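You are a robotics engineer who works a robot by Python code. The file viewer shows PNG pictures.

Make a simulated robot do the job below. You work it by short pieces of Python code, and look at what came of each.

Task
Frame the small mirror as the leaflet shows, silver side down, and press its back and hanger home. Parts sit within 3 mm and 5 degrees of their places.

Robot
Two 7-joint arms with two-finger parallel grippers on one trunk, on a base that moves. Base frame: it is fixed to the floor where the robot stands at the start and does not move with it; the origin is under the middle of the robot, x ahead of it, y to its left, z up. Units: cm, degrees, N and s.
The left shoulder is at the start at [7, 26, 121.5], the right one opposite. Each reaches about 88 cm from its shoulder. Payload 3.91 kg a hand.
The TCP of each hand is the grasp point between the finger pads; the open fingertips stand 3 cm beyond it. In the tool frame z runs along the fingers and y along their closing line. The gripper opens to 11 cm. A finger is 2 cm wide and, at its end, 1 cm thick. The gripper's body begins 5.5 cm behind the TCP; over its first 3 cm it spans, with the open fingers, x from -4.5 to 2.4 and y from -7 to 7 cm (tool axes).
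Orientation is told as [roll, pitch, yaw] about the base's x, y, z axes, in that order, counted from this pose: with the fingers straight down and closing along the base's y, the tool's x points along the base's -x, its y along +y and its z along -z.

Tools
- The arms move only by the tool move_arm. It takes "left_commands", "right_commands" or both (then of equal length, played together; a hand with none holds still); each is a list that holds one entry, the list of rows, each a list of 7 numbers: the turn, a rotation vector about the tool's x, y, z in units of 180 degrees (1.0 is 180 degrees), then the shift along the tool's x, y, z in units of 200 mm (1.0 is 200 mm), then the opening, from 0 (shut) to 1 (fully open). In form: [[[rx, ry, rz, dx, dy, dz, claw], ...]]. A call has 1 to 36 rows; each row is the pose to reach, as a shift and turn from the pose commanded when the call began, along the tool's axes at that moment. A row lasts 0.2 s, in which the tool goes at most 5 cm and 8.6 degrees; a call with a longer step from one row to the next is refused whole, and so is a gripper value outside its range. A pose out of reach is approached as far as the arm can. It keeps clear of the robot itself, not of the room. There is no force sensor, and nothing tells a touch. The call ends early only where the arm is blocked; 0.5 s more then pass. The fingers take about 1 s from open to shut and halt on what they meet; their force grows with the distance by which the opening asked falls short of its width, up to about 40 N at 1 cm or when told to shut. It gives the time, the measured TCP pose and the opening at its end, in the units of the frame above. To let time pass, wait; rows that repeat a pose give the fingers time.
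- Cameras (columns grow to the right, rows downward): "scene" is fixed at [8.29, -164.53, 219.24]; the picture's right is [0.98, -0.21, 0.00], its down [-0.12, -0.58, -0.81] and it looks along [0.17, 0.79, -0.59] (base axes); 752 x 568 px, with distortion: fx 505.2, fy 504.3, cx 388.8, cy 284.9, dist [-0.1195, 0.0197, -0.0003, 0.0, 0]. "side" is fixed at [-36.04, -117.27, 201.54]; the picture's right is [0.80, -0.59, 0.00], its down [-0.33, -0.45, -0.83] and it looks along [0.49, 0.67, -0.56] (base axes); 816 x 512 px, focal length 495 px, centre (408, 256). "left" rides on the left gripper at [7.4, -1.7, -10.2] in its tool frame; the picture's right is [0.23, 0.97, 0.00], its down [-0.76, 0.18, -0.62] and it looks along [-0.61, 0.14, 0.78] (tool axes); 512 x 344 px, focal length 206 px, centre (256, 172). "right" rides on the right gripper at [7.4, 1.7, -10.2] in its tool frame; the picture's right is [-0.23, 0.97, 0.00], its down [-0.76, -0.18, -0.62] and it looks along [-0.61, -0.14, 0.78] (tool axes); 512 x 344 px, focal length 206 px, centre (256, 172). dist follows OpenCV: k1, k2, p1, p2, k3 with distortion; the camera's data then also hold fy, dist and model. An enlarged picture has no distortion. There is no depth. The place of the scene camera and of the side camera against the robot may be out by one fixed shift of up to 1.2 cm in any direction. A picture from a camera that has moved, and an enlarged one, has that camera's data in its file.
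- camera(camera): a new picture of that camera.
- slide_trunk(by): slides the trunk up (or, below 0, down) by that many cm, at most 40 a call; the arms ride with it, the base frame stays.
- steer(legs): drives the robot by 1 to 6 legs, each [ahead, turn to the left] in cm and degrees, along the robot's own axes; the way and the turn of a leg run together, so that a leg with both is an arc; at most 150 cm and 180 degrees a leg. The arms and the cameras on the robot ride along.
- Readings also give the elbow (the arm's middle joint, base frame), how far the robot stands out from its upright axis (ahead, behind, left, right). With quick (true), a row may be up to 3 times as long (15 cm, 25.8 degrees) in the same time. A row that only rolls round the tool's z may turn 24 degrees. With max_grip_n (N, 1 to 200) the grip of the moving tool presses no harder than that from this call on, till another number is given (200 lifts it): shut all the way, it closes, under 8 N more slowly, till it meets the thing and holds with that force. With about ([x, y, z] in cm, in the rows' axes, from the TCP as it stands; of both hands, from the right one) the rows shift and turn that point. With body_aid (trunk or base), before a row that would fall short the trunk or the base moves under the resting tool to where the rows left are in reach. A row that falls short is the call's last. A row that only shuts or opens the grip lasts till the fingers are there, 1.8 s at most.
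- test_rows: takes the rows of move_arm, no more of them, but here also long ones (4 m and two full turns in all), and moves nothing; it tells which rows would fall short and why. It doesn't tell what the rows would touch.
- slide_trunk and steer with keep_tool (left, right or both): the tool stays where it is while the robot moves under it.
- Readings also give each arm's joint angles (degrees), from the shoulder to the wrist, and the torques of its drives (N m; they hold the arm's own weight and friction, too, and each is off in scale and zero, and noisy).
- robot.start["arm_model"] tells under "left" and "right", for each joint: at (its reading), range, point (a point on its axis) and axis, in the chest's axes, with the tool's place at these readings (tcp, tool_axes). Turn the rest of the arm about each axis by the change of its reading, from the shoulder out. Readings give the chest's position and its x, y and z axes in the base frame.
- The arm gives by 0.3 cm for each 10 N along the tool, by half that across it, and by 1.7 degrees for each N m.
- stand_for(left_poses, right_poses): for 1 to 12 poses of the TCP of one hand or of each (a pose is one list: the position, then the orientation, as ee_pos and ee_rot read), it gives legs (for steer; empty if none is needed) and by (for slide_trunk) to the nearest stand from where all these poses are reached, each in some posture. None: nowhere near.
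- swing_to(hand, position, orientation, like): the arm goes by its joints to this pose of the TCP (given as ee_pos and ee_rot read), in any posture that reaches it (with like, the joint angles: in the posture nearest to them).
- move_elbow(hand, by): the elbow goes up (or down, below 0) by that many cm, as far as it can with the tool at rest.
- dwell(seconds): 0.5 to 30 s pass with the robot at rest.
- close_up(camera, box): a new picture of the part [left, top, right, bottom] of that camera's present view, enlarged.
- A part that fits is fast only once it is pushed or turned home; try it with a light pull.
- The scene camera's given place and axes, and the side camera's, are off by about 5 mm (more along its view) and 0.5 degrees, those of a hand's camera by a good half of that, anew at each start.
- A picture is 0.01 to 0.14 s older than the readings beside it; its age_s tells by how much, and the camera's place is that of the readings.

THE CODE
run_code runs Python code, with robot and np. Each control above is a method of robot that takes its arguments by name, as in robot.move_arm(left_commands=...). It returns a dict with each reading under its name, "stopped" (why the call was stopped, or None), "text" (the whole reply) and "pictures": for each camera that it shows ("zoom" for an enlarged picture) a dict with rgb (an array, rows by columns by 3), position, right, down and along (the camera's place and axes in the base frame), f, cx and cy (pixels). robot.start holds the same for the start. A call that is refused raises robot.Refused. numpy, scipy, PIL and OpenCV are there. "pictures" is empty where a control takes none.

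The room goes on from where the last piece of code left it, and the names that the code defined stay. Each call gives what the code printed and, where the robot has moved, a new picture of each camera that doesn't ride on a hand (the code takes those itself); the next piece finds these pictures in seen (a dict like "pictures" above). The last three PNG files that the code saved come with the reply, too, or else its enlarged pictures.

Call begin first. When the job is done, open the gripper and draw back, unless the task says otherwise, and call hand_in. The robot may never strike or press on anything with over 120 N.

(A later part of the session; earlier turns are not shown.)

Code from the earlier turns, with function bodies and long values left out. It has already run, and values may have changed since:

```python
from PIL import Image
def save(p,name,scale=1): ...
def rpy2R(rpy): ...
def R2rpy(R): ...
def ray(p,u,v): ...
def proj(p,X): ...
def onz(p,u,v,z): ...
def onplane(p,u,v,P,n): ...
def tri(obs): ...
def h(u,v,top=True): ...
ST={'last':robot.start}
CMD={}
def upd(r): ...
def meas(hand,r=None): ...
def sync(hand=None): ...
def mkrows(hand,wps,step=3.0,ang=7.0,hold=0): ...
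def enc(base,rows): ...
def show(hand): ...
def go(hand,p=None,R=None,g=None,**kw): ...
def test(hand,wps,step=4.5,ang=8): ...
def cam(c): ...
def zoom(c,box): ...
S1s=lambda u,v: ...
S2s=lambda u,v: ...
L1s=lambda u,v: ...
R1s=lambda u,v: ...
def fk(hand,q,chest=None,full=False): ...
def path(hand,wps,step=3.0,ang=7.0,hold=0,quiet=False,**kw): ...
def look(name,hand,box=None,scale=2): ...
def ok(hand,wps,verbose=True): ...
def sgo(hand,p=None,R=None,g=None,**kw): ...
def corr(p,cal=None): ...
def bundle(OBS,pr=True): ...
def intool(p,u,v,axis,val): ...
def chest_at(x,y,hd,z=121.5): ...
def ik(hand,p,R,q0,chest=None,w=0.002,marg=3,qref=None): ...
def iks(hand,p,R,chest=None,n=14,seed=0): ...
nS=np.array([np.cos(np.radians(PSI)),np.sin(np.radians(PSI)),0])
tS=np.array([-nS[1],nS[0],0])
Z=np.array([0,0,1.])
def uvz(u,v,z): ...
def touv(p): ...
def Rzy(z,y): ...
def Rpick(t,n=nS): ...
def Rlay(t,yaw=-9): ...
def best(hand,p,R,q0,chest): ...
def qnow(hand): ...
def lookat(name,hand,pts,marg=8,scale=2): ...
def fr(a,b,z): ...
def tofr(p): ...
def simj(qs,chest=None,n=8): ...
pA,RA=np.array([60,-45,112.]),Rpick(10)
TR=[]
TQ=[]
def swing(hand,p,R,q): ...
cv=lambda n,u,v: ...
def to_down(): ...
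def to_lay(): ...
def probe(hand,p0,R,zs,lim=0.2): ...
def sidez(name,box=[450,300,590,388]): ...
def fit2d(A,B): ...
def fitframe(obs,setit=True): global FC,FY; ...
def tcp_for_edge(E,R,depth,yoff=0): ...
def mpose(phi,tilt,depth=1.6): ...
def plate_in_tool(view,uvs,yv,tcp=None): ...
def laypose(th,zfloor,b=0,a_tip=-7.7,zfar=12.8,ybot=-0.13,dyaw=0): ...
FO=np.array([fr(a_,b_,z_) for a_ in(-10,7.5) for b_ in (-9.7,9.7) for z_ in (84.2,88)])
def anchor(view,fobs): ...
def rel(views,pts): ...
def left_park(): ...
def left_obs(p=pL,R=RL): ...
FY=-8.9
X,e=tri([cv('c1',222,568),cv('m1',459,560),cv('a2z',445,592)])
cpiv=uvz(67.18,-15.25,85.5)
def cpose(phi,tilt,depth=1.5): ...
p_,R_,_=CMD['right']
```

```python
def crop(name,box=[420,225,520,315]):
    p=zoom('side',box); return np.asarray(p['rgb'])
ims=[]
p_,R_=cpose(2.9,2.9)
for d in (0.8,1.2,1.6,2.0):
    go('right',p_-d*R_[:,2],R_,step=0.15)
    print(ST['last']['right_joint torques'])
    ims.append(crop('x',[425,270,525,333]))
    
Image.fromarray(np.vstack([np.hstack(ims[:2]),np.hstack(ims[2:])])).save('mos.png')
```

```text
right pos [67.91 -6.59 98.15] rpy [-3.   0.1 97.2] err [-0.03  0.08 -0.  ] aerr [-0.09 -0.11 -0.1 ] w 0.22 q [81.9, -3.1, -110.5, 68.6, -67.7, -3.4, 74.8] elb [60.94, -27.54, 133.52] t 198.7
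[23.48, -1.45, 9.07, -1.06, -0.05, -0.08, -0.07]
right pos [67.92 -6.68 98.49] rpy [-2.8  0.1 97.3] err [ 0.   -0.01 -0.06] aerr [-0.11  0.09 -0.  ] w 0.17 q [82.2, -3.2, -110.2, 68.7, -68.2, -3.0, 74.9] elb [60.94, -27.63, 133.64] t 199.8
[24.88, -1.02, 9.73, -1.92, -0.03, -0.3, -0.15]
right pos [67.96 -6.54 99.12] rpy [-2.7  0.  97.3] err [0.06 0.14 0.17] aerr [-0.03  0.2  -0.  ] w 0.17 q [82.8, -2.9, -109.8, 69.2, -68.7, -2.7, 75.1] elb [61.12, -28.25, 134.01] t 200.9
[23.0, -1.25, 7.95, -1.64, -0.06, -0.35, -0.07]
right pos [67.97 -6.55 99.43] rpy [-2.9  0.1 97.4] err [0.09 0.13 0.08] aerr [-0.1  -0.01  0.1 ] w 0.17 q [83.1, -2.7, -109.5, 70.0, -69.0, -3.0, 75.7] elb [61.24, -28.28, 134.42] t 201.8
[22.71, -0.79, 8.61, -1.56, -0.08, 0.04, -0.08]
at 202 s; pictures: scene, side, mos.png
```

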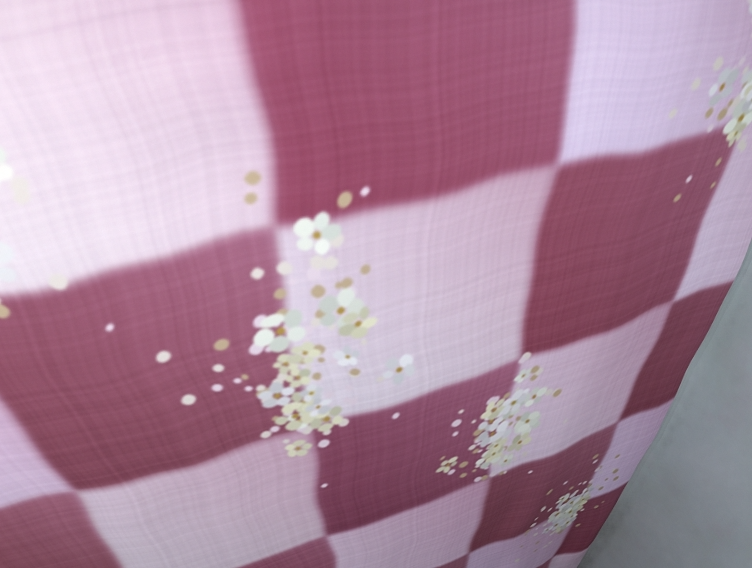

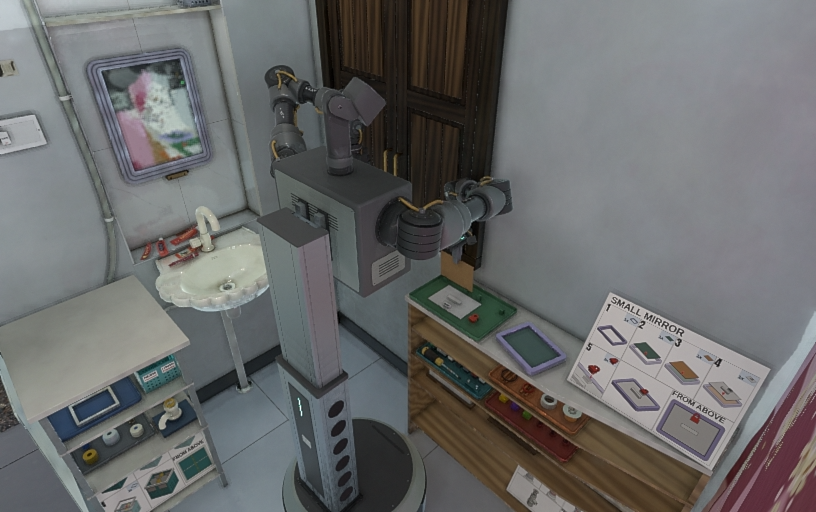

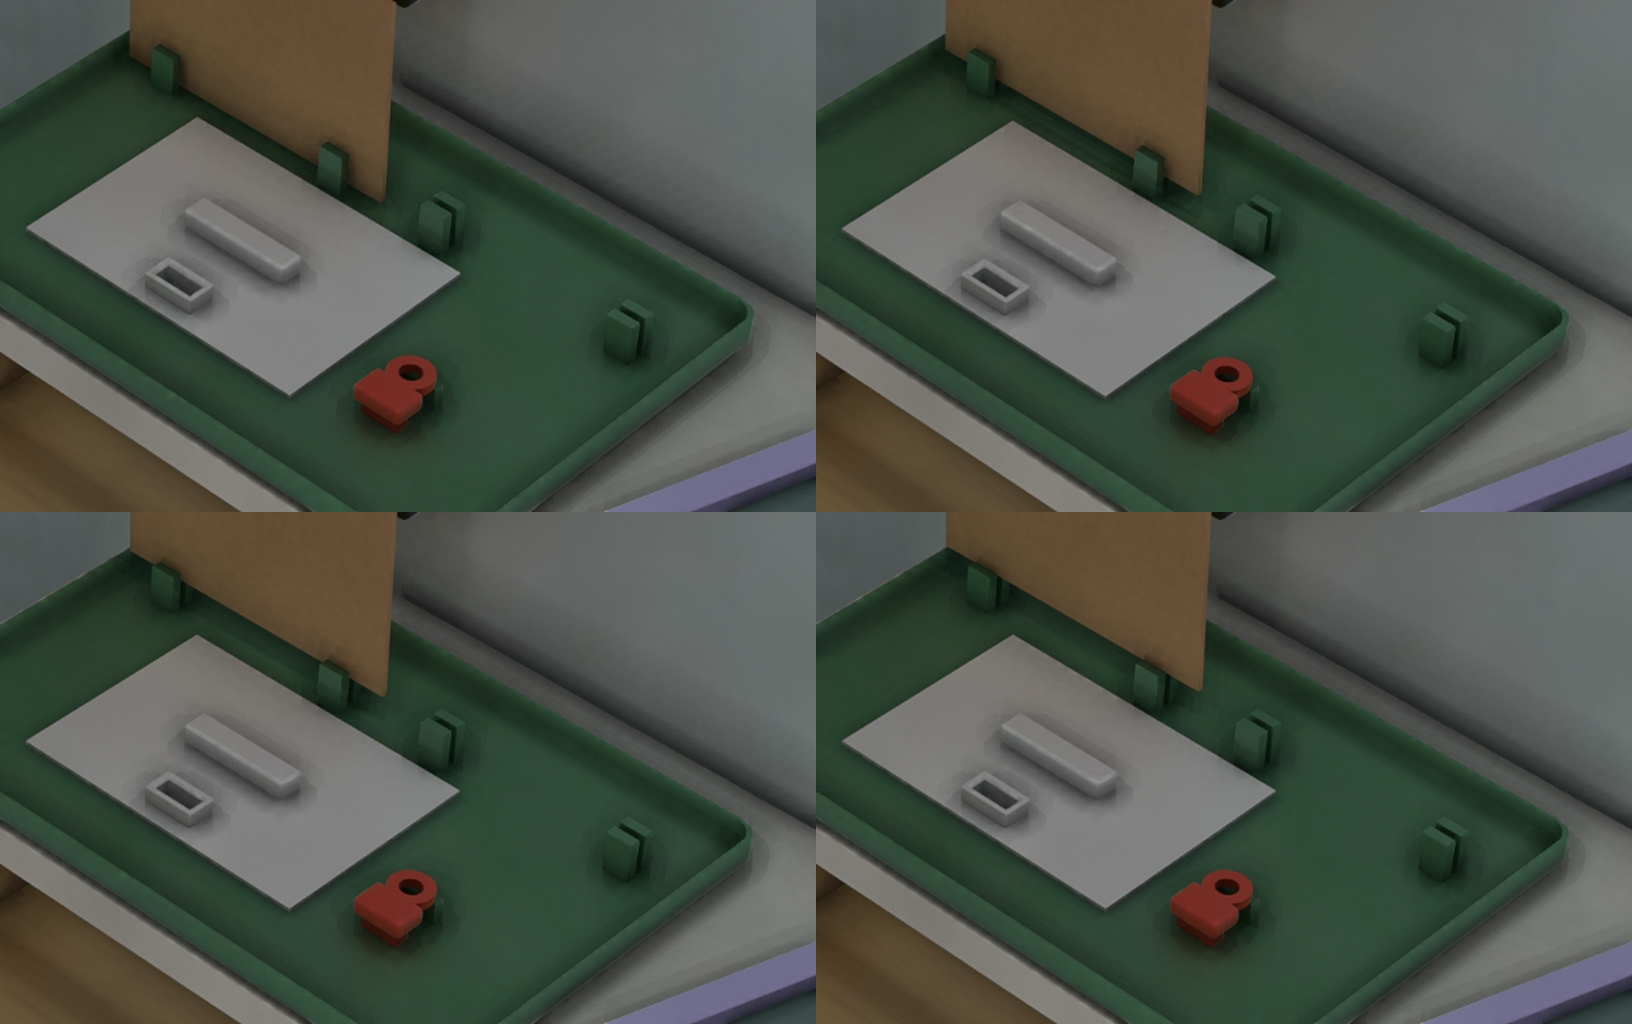

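```python
go('right',p_-3.6*R_[:,2],R_,step=0.3)
p2=p_-3.6*R_[:,2]
wps=[(p2+1.5*Z-3*nS,Rpick(8),None),(p2+6*Z-6*nS-14*tS,RA,None),(pA,RA,None)]
assert ok('right',wps); path('right',wps,step=2)
look('c7','right',[150,0,420,200])
for i in (3,5,7,10): swing('right',*TR[i],TQ[i])
fitframe([('g5','FR',(171,42)),('g5','FL',(328,562)),('g5','NL',(631,543))],False)
fitframe([('S20','NL',(309,264)),('S20','FR',(938,465)),('S20','NR',(635,597))],False)
fitframe([('p4','NL',(138,498)),('p4','NR',(931,322))],False)
fitframe([('g5','FR',(171,42)),('g5','FL',(328,562)),('g5','NL',(631,543)),('S20','NL',(309,264)),('S20','FR',(938,465)),('S20','NR',(635,597)),('p4','NL',(138,498)),('p4','NR',(931,322))])
left_obs()
p_,R_=laypose(7.2,86.4,0.1,-7.6,zfar=12.8)
sgo('right',p_+5*Z,R_,step=2); sgo('right',p_,R_,step=1)
lookat('L4','left',FO,marg=4)
sidez('S23',[480,310,580,385])
```

```text
right pos [ 67.88  -6.48 100.93] rpy [-2.9  0.1 97.4] err [ 0.08  0.21 -0.02] aerr [-0.1  -0.01  0.1 ] w 0.17 q [84.5, -2.4, -108.4, 71.4, -70.4, -2.5, 76.5] elb [61.24, -27.99, 134.84] t 203.3
right pos [ 59.9  -44.99 111.89] rpy [-9.6  0.1 97.4] err [-0.1   0.01 -0.11] aerr [-0.15  0.38  0.1 ] w 0.17 q [105.8, 62.4, -115.1, 133.4, -73.8, -11.4, 70.4] elb [49.37, -67.7, 144.0] t 208.5
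right pos [ 50.71 -39.74 110.7 ] rpy [  4.6 -48.   83.7] err [0.06 0.07 0.07] aerr [-0.12  0.2   0.07] w 0.17 q [123.3, 88.3, -147.9, 134.0, -34.0, 15.1, 55.3] elb [34.55, -75.33, 137.12] t 210.8
right pos [ 49.47 -37.07 114.72] rpy [ 68.6 -60.2  10.1] err [-0.09 -0.02 -0.11] aerr [ 0.13  0.1  -0.21] w 0.17 q [73.1, 91.9, -121.0, 132.3, 5.5, 29.7, 75.2] elb [31.82, -75.89, 136.41] t 214.6
right pos [ 55.01 -37.49 115.18] rpy [ 96.  -29.9 -40.5] err [0.03 0.01 0.05] aerr [-0.11  0.13  0.17] w 0.17 q [-8.1, 79.1, -55.4, 131.9, 39.8, 17.1, 102.6] elb [31.38, -74.77, 128.88] t 217.8
right pos [ 57.06 -44.37 101.1 ] rpy [ 75.    0.  -98.8] err [0.06 0.13 0.1 ] aerr [0.  0.  0.2] w 0.17 q [-29.6, 23.6, -19.7, 128.7, 45.5, -23.4, 94.8] elb [12.63, -54.88, 106.59] t 220.5
frame [ 66.13 -46.28] -8.79 res  [0.04 0.1  0.06]
frame [ 66.17 -46.25] -9.06 res  [0.11 0.05 0.06]
frame [ 66.06 -46.14] -8.71 res  [0.06 0.06]
frame [ 66.12 -46.24] -8.94 res  [0.05 0.13 0.06 0.12 0.08 0.07 0.11 0.13]
left pos [ 60.3  -30.39 110.34] rpy [ -0.2 -20.  -74.5] err [ 0.3  -0.39  0.34] aerr [-0.05  0.18  0.43] w 11.01 q [98.8, -23.8, -110.3, 75.9, -49.3, 7.1, 110.7] elb [52.77, 0.39, 142.82] t 224.9
right pos [ 55.53 -44.66  92.97] rpy [ 82.6  -0.1 -98.9] err [-0.17 -0.16 -0.16] aerr [-0.07  0.21  0.04] w 0.17 q [-29.7, 20.2, -21.4, 108.5, 44.7, 0.2, 105.7] elb [11.9, -52.72, 106.08] t 226.1
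right pos [ 55.76 -44.52  88.11] rpy [ 82.6  -0.1 -98.9] err [ 0.06 -0.02 -0.02] aerr [-0.07  0.21  0.04] w 0.17 q [-26.1, 17.4, -22.0, 95.1, 44.3, 7.6, 111.3] elb [13.26, -50.91, 105.04] t 227.6
at 228 s; pictures: scene, side, c7.png, L4.png, S23.png
```

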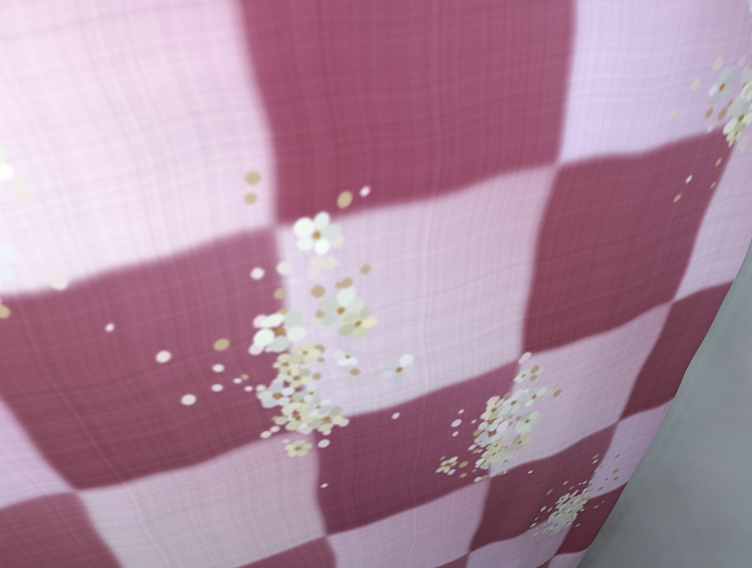

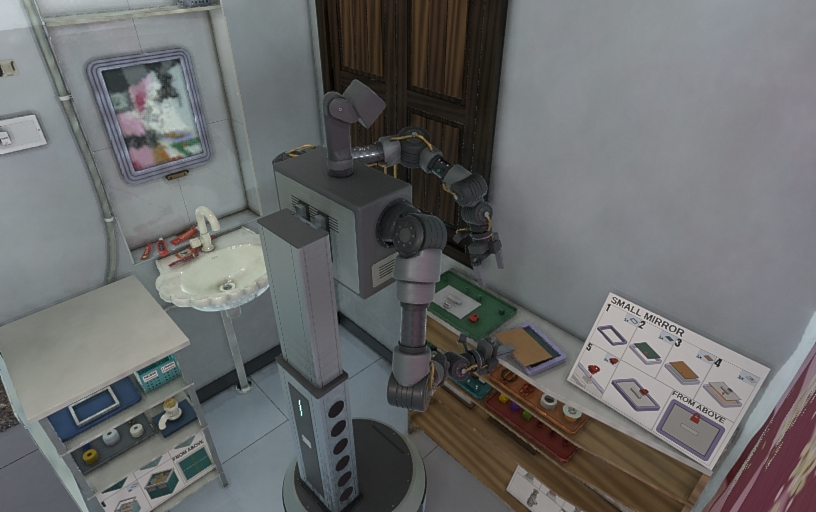

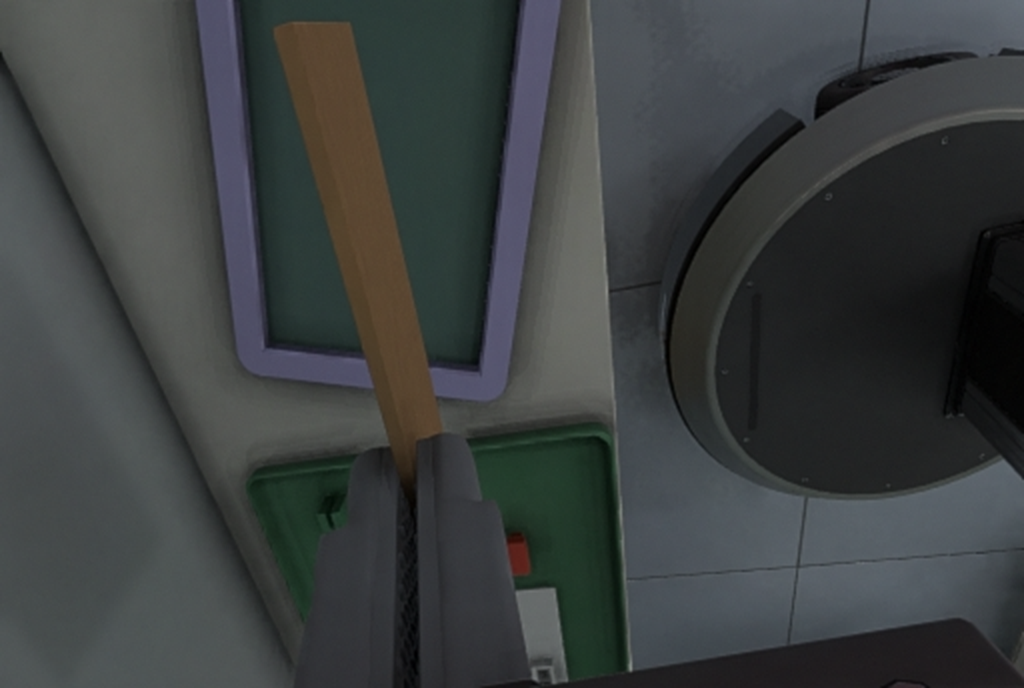

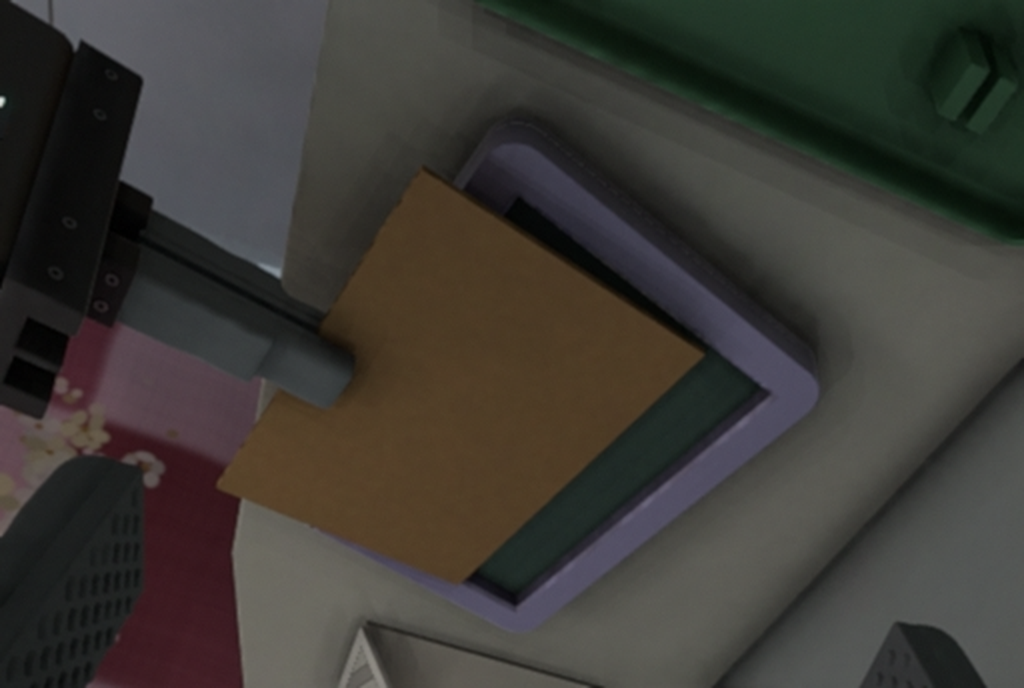

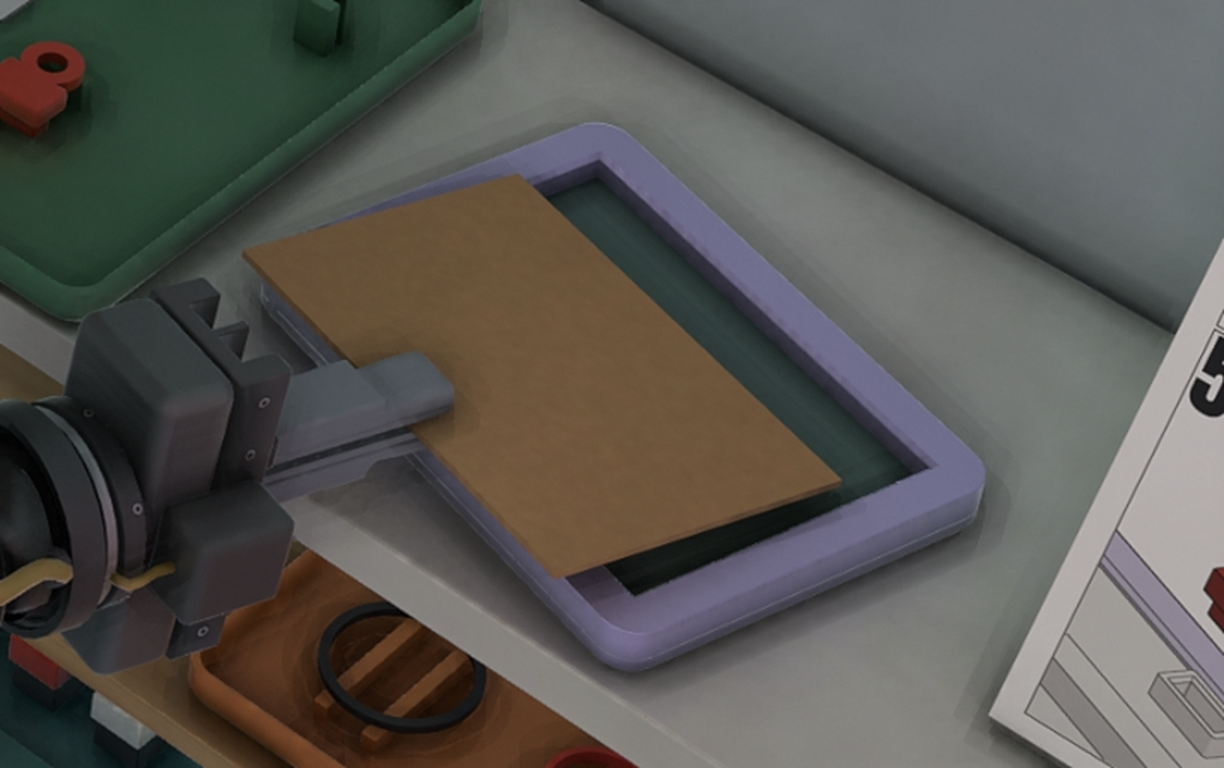

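```python
o=rel({'L4':{'NL':(521,196),'FL':(774,394),'FR':(517,609)},'S23':{'FL':(600,157),'FR':(938,466),'NR':(635,597)}},
 {'NL':{'L4':(423,171),'S23':(243,252)},'FL':{'L4':(706,353),'S23':(519,174)},'FR':{'L4':(459,584),'S23':(841,481)},'NR':{'L4':(218,487),'S23':(555,573)}})
p_,R_,_=CMD['right']
print([tofr(p_+R_@np.array([x,0.14,z])) for x,z in [(7.85,1.5),(7.85,12.8),(-7.85,12.8),(-7.85,1.5)]])
```

```text
L4 anchor [ 0.06  0.29  0.22 -0.19  0.56  0.37] res [-0.05 -0.05  0.05  0.06  0.01  0.  ]
S23 anchor [ 0.11  0.02  0.15 -0.12 -0.08 -0.04] res [ 0.03 -0.06 -0.03 -0.    0.    0.06]
NL [-9.16  7.98 88.13] [0.06 0.06]
FL [ 2.36  8.11 86.53] [0.04 0.04]
FR [ 2.34 -7.74 86.6 ] [0.04 0.04]
NR [-9.13 -7.78 88.18] [0. 0.]
[array([-9.05,  7.95, 88.08]), array([ 2.16,  7.95, 86.67]), array([ 2.16, -7.75, 86.67]), array([-9.05, -7.75, 88.08])]
at 228 s; pictures: none, as the robot has not moved
```

```python
BC=-0.03
go('right',*laypose(6.8,86.3,BC,-7.7),step=0.3,quiet=True)
go('right',*laypose(6.8,85.5,BC,-7.7),step=0.15)
print(ST['last']['right_joint torques'])
lookat('L5','left',FO,marg=4)
go('right',*laypose(6.8,85.02,BC,-7.7),step=0.12)
print(ST['last']['right_joint torques'])
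look('c8','right',[100,0,370,200])
sidez('S24',[480,310,580,385])
```

```text
right pos [ 55.62 -44.66  87.11] rpy [ 83.1  -0.1 -98.9] err [ 0.04 -0.05 -0.03] aerr [-0.08  0.11  0.04] w 0.17 q [-25.6, 16.8, -21.8, 92.4, 44.2, 9.8, 112.5] elb [13.48, -50.2, 104.9] t 229.6
[-0.85, 4.26, 1.43, 5.92, 0.95, 1.46, 0.06]
right pos [ 55.66 -44.57  86.62] rpy [ 83.3  -0.1 -98.9] err [ 0.08  0.04 -0.04] aerr [-0.11 -0.08  0.04] w 0.17 q [-25.3, 16.9, -22.4, 91.7, 44.9, 10.1, 112.9] elb [13.8, -50.46, 104.88] t 230.9
[-0.53, 4.98, 1.08, 6.09, 1.03, 1.27, 0.07]
at 231 s; pictures: scene, side, L5.png, c8.png, S24.png
```

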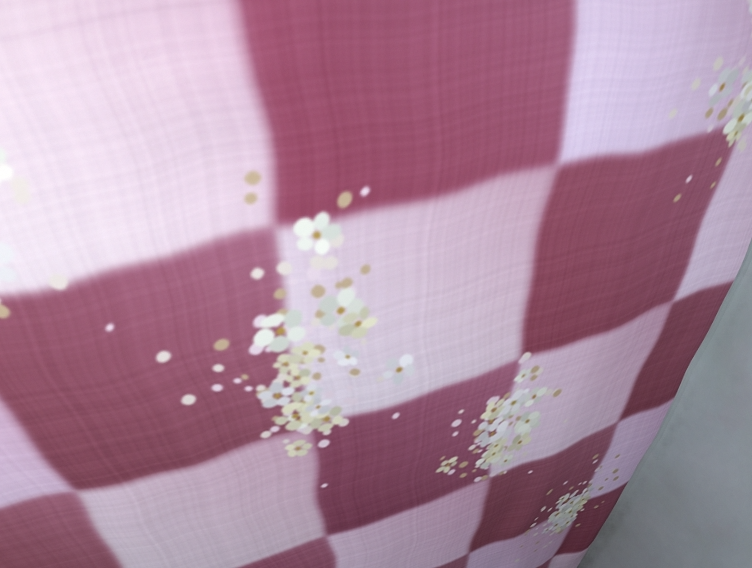

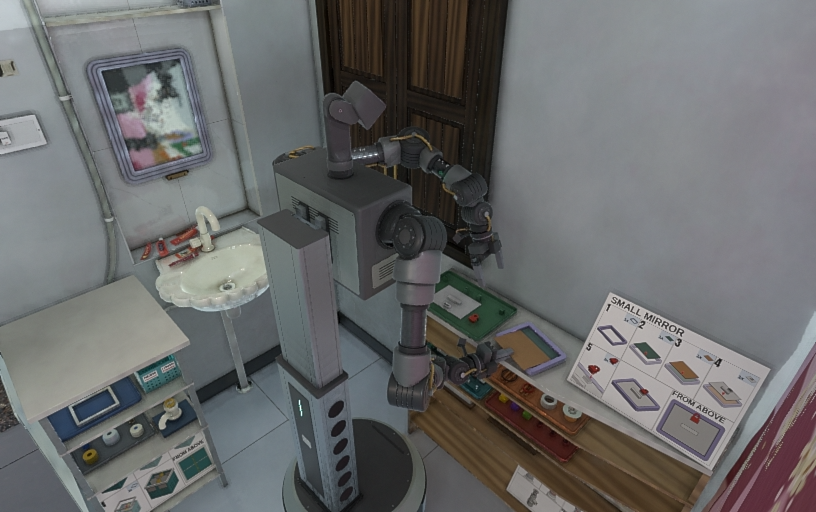

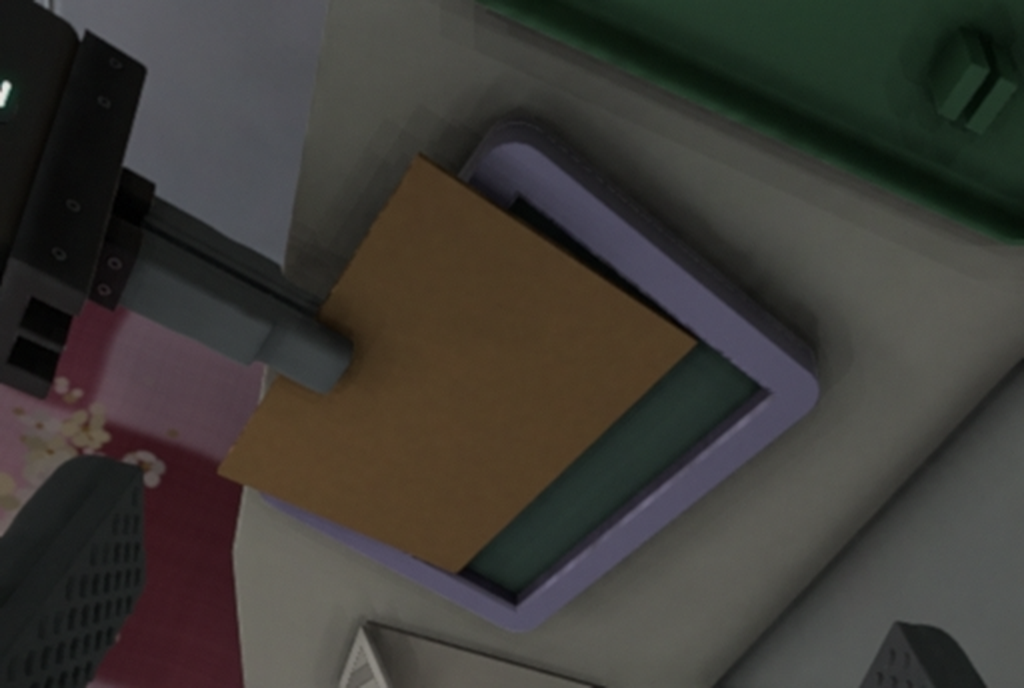

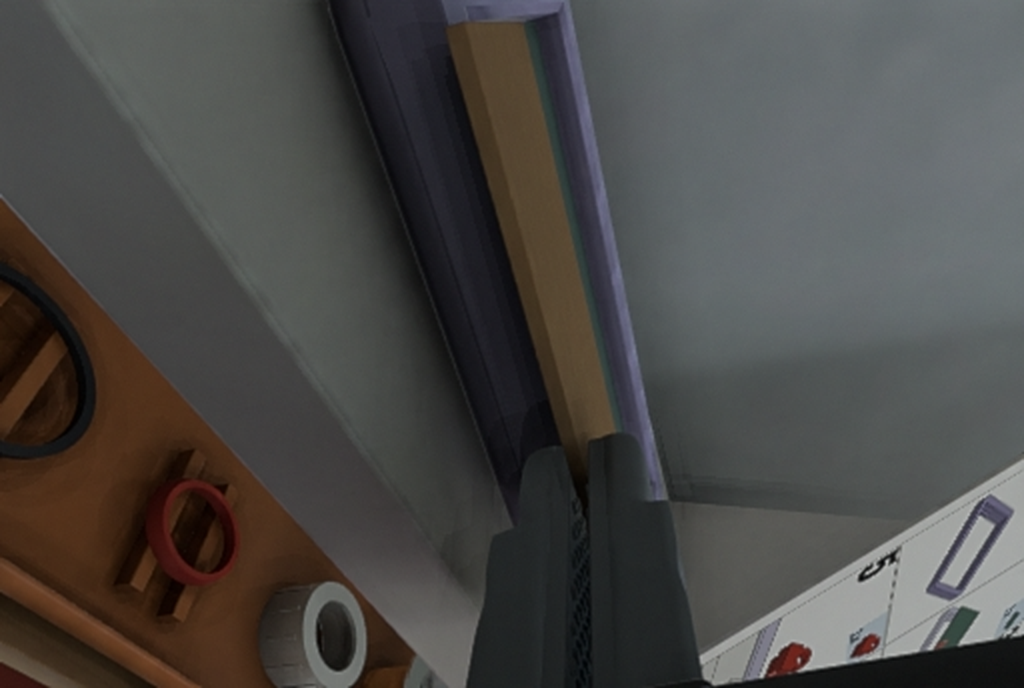

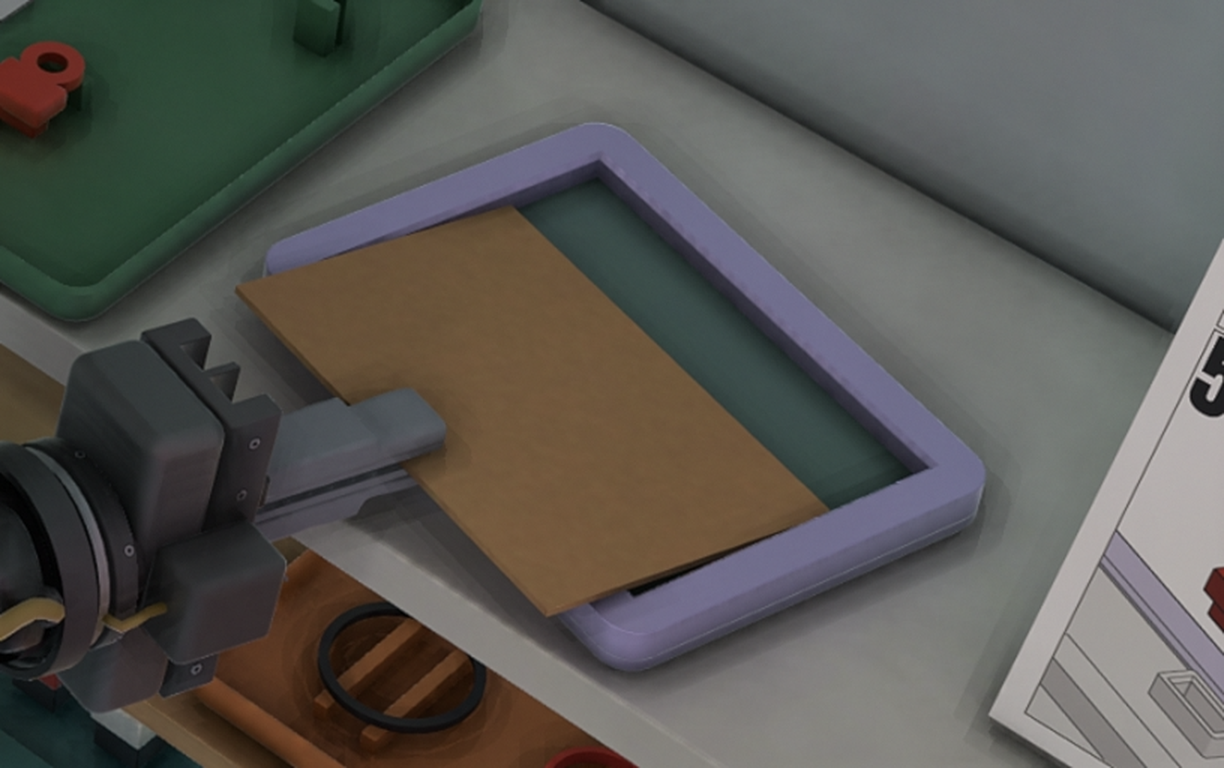

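```python
go('right',g=0.95/11,hold=5)
look('c9','right',[100,0,370,200])
p_,R_,_=CMD['right']
go('right',p_-3.5*R_[:,2]+0.05*Z,step=0.5)
go('right',fr(-17,0,95),Rlay(12,FY),step=2)
left_park()
to_down()
RU=rpy2R([0,0,FY+180])
sgo('right',fr(-9,0,98),rpy2R([0,0,120]),g=0.6)
sgo('right',fr(-11.2,0,94),RU)
sgo('right',fr(-11.2,0,89.0),RU,step=1.5)
look('p5','right',[110,10,400,205])
sidez('S25',[480,310,580,385])
```

```text
right pos [ 55.67 -44.59  86.6 ] rpy [ 83.2  -0.1 -98.9] err [ 0.09  0.02 -0.06] aerr [-0.1   0.02  0.04] w 1.0 q [-25.3, 16.9, -22.4, 91.7, 44.9, 10.1, 112.9] elb [13.8, -50.46, 104.88] t 232.5
right pos [ 52.15 -44.08  87.16] rpy [ 83.2  -0.1 -98.9] err [ 0.   -0.01  0.03] aerr [-0.1   0.02  0.04] w 1.0 q [-29.8, 16.3, -23.0, 94.8, 46.3, 12.2, 111.7] elb [11.0, -50.31, 105.68] t 234.4
right pos [ 49.33 -43.58  95.09] rpy [ 77.9   0.3 -98.9] err [0.   0.02 0.09] aerr [0.31 0.05 0.04] w 1.0 q [-38.9, 20.4, -24.1, 118.6, 47.8, -2.0, 100.8] elb [7.11, -53.65, 109.18] t 235.8
left pos [ 44.02  21.74 126.14] rpy [ -0.2  -5.4 -69.8] err [ 0.02 -0.26  0.14] aerr [-0.44  0.05  0.18] w 11.01 q [134.5, 54.8, -113.5, 143.4, -72.5, 25.1, 99.7] elb [30.23, 44.62, 154.87] t 240.5
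right pos [ 55.05 -37.46 115.17] rpy [ 96.2 -29.9 -40.6] err [0.07 0.04 0.04] aerr [0.02 0.02 0.17] w 1.0 q [-8.9, 78.7, -54.5, 131.7, 39.5, 17.3, 102.5] elb [31.22, -74.65, 128.67] t 244.4
right pos [ 49.44 -36.98 114.78] rpy [ 68.1 -60.1  10.9] err [-0.12  0.07 -0.05] aerr [-0.13  0.15  0.15] w 1.0 q [14.8, 91.3, -64.7, 131.7, 7.5, 29.9, 74.8] elb [32.75, -75.8, 137.22] t 246.3
right pos [ 50.64 -39.75 110.45] rpy [  4.5 -48.2  83.6] err [-0.01  0.06 -0.18] aerr [ 0.07  0.11 -0.1 ] w 1.0 q [35.7, 88.3, -60.7, 133.1, -35.4, 14.2, 53.8] elb [34.56, -75.17, 136.81] t 248.9
right pos [ 60.06 -44.99 112.  ] rpy [-9.8 -0.2 97.3] err [0.06 0.01 0.  ] aerr [0.17 0.22 0.  ] w 1.0 q [109.1, 62.4, -117.5, 133.8, -72.9, -10.2, 70.7] elb [49.06, -67.32, 144.19] t 252.0
right pos [ 56.94 -44.68  97.93] rpy [  0.1   0.1 120. ] err [-0.29  0.16 -0.07] aerr [-0.14  0.04 -0.  ] w 6.57 q [89.1, 55.3, -125.3, 120.3, -58.2, -17.6, 39.1] elb [52.85, -64.2, 136.79] t 253.7
right pos [ 55.15 -44.59  94.03] rpy [  0.1  -0.1 170.9] err [ 0.09 -0.09  0.03] aerr [-0.08  0.11 -0.16] w 6.57 q [81.1, 55.1, -123.3, 119.1, -55.4, -23.0, -13.7] elb [52.65, -64.22, 133.5] t 255.7
right pos [ 55.07 -44.57  88.93] rpy [  0.1  -0.2 171. ] err [ 0.01 -0.07 -0.07] aerr [-0.07  0.21 -0.06] w 6.57 q [73.7, 52.6, -123.0, 111.3, -48.8, -24.6, -19.5] elb [52.89, -63.09, 130.29] t 257.0
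at 257 s; pictures: scene, side, c9.png, p5.png, S25.png
```

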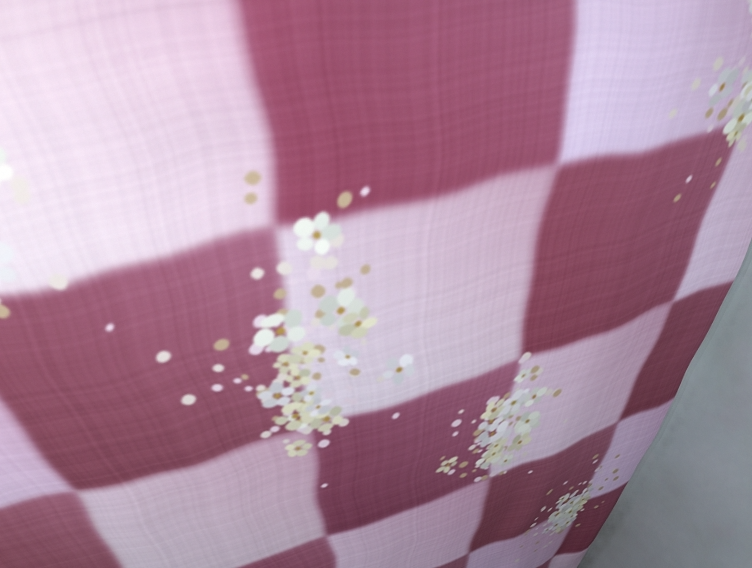

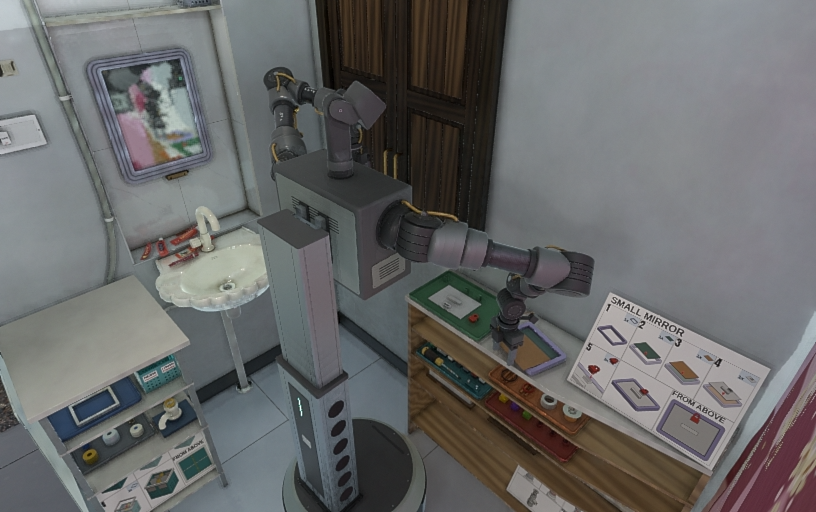

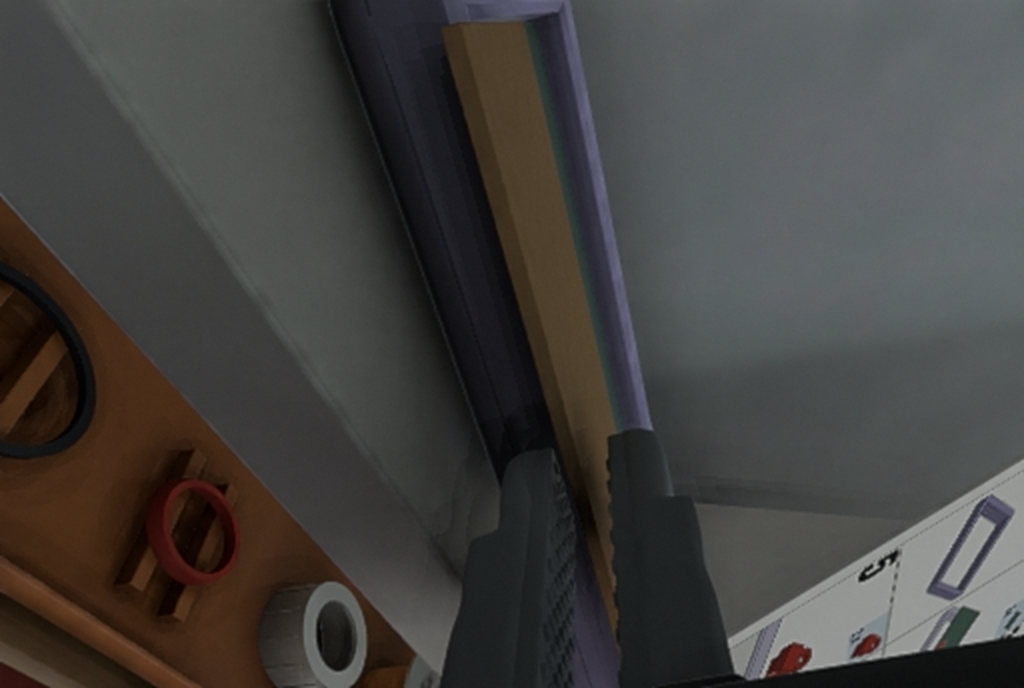

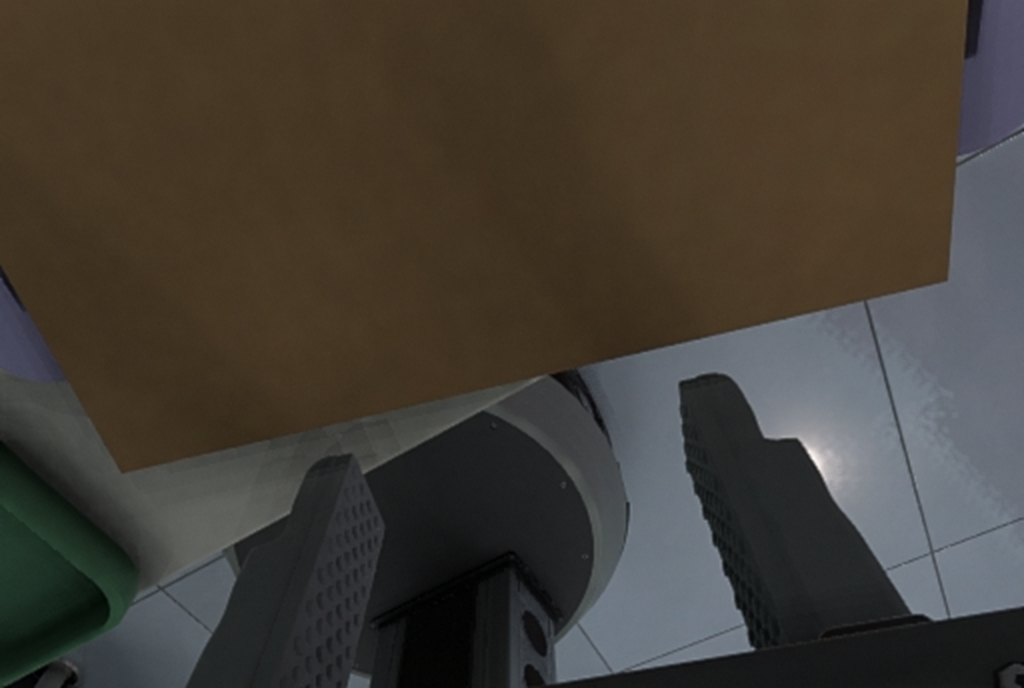

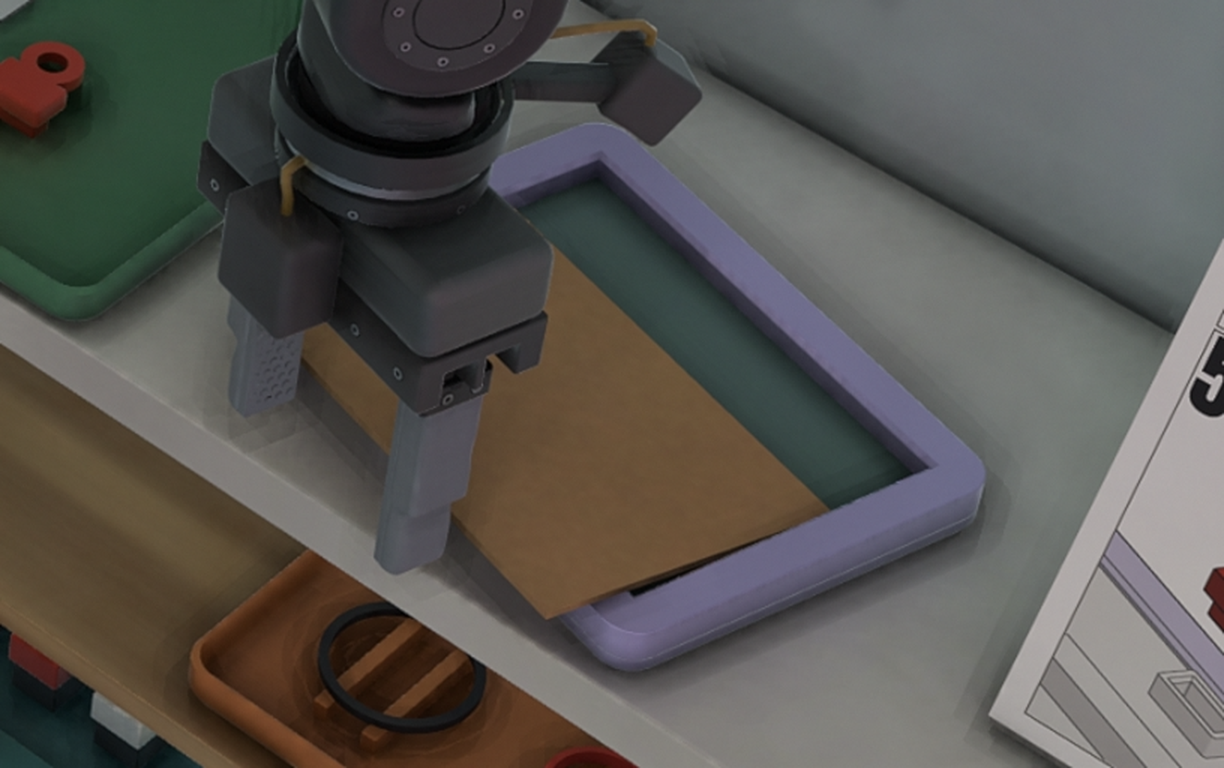

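```python
go('right',fr(-8.6,0,89.0),RU,step=0.2)
go('right',fr(-7.3,0,88.97),RU,step=0.15)
look('p6','right',[110,10,400,205])
go('right',fr(-6.75,0,88.97),RU,step=0.1,hold=2)
look('p7','right',[110,10,400,205])
sidez('S26',[480,310,580,385])
```

```text
right pos [ 57.69 -44.94  88.97] rpy [  0.1  -0.1 171. ] err [ 0.06 -0.04 -0.03] aerr [-0.08  0.11 -0.06] w 6.57 q [75.4, 51.7, -123.5, 107.0, -48.4, -20.7, -21.7] elb [53.49, -62.6, 130.66] t 260.2
right pos [ 58.88 -45.15  88.77] rpy [  0.1  -0.1 170.9] err [-0.03 -0.05 -0.2 ] aerr [-0.08  0.11 -0.16] w 6.57 q [75.5, 51.2, -123.1, 104.8, -48.4, -19.1, -22.9] elb [53.97, -62.19, 130.76] t 262.4
right pos [ 59.38 -45.18  89.01] rpy [  0.1  -0.1 171. ] err [-0.07  0.01  0.04] aerr [-0.08  0.11 -0.06] w 6.57 q [75.7, 51.0, -122.8, 103.7, -48.5, -18.2, -23.5] elb [53.52, -62.03, 131.01] t 264.1
at 264 s; pictures: scene, side, p6.png, p7.png, S26.png
```

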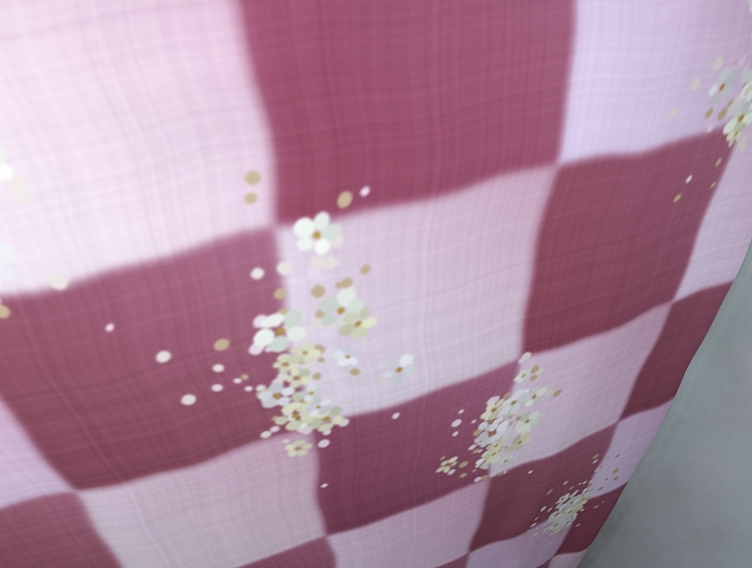

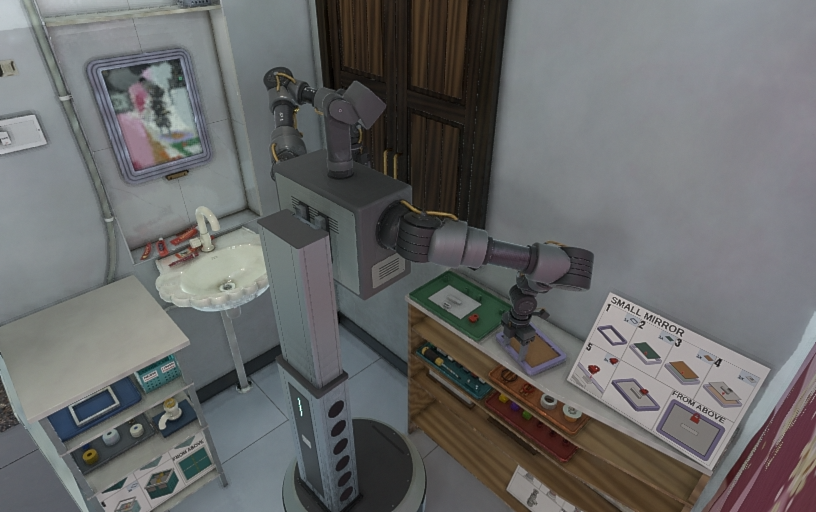

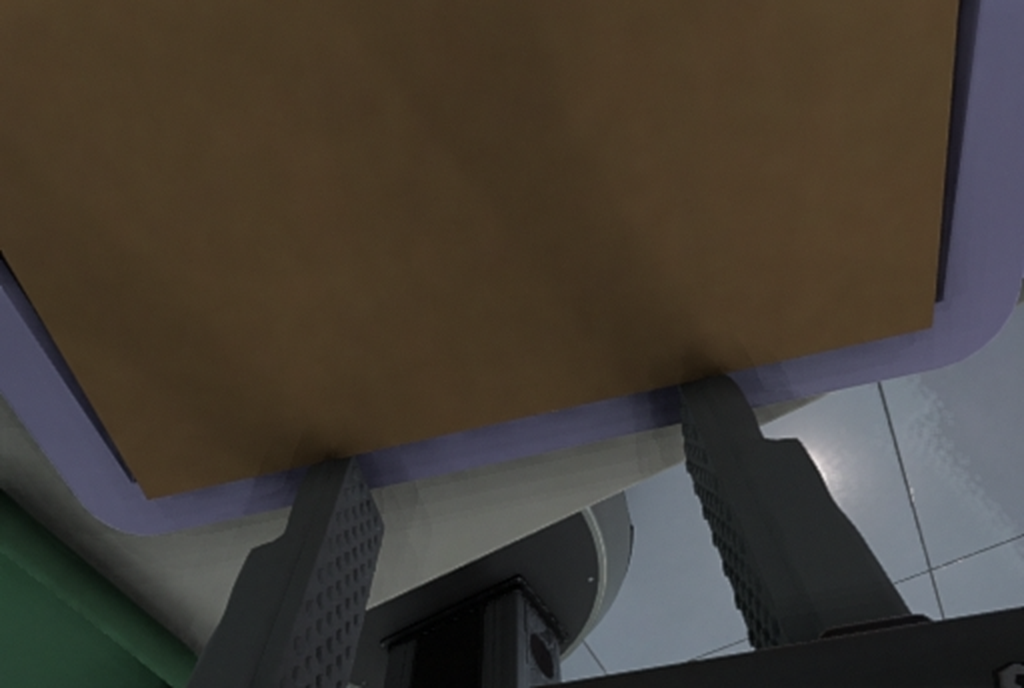

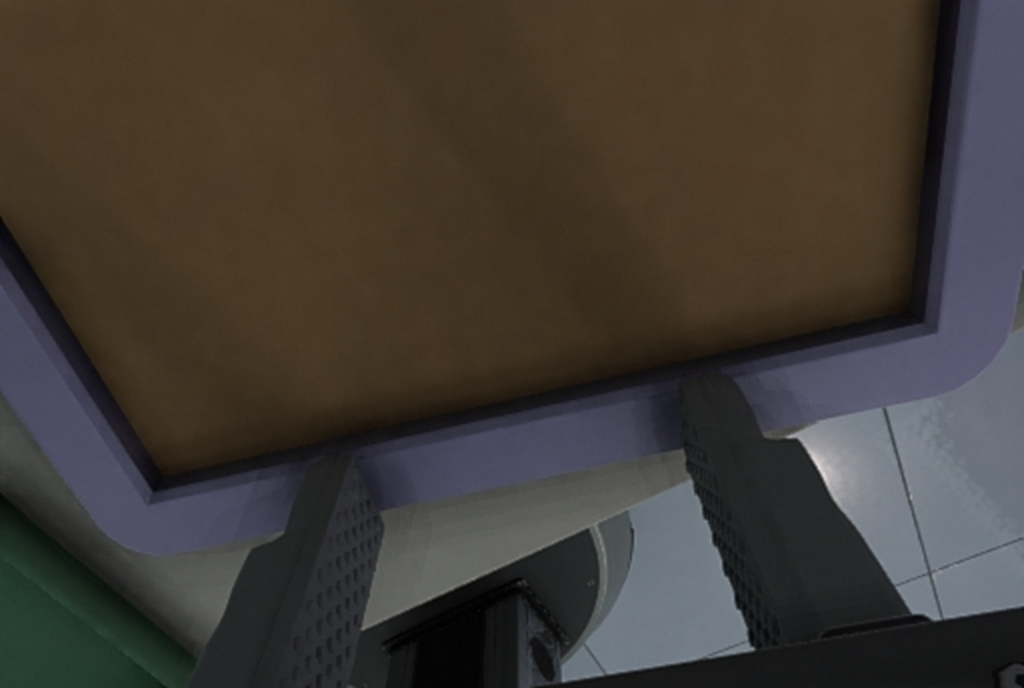

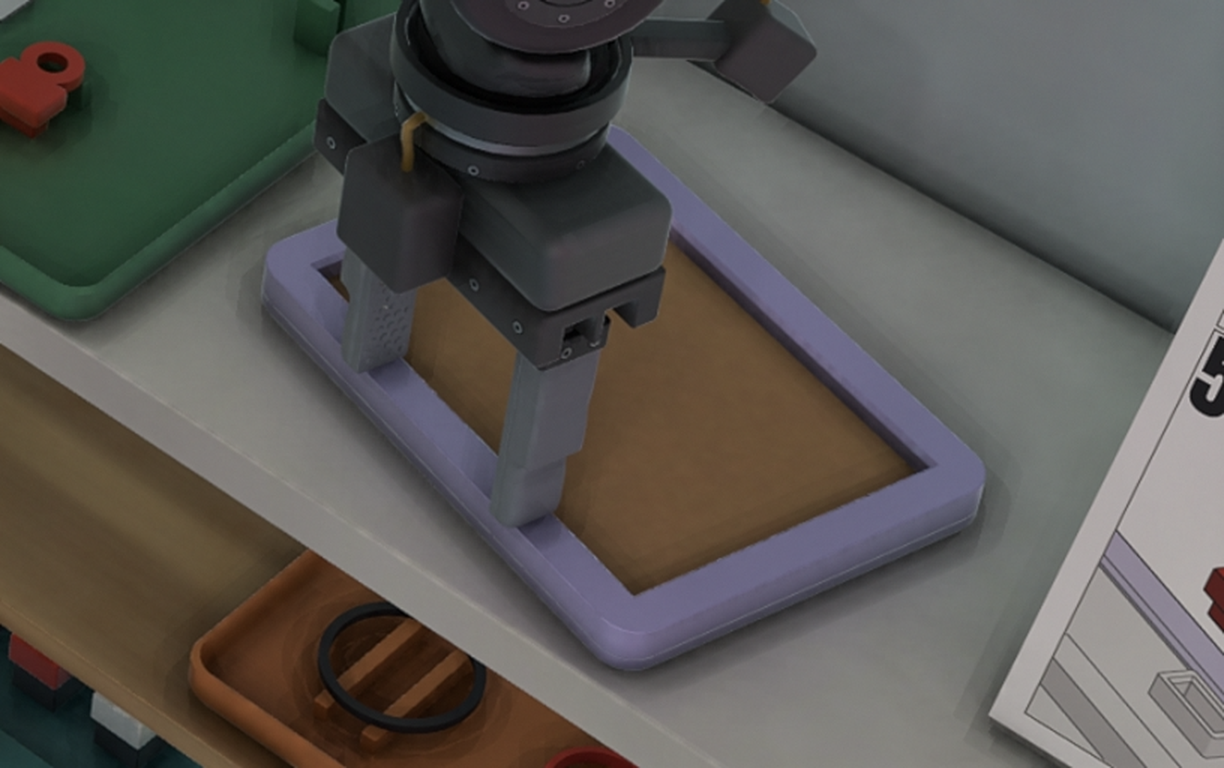

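```python
go('right',fr(-6.75,0,91),RU,step=1)
sgo('right',fr(-1,-1,99),rpy2R([0,0,90]),g=1)
look('g6','right',[110,0,400,195])
sgo('right',uvz(60.5,-26,97),rpy2R([0,0,97]))
look('b1','right',[140,10,400,185])
sgo('right',uvz(57,-25,97),rpy2R([0,0,170]))
look('b2','right',[110,0,400,195])
```

```text
right pos [ 59.4  -45.3   90.95] rpy [  0.   -0.1 170.9] err [-0.05 -0.11 -0.05] aerr [ 0.02  0.1  -0.16] w 6.57 q [78.1, 52.3, -122.2, 106.6, -51.2, -18.0, -21.9] elb [53.54, -62.74, 132.24] t 265.1
right pos [ 64.99 -47.04  99.11] rpy [ 0.   0.1 89.9] err [0.01 0.03 0.11] aerr [-0.1  0.  -0.1] w 11.0 q [85.1, 56.2, -111.6, 104.5, -65.7, -8.9, 56.0] elb [52.84, -64.26, 135.71] t 268.0
right pos [ 63.3  -18.23  96.99] rpy [ 0.   0.  96.9] err [-0.01 -0.13 -0.01] aerr [ 0.   0.  -0.1] w 11.0 q [80.7, 15.4, -107.9, 94.7, -70.5, -10.4, 81.1] elb [62.2, -39.94, 131.98] t 270.7
right pos [ 59.83 -17.6   97.04] rpy [  0.    0.2 170. ] err [ 0.12 -0.05  0.04] aerr [-0.03 -0.2   0.  ] w 11.0 q [84.8, 12.3, -117.1, 102.2, -63.5, -10.9, 17.8] elb [62.73, -38.01, 134.39] t 273.4
at 273 s; pictures: scene, side, g6.png, b1.png, b2.png
```

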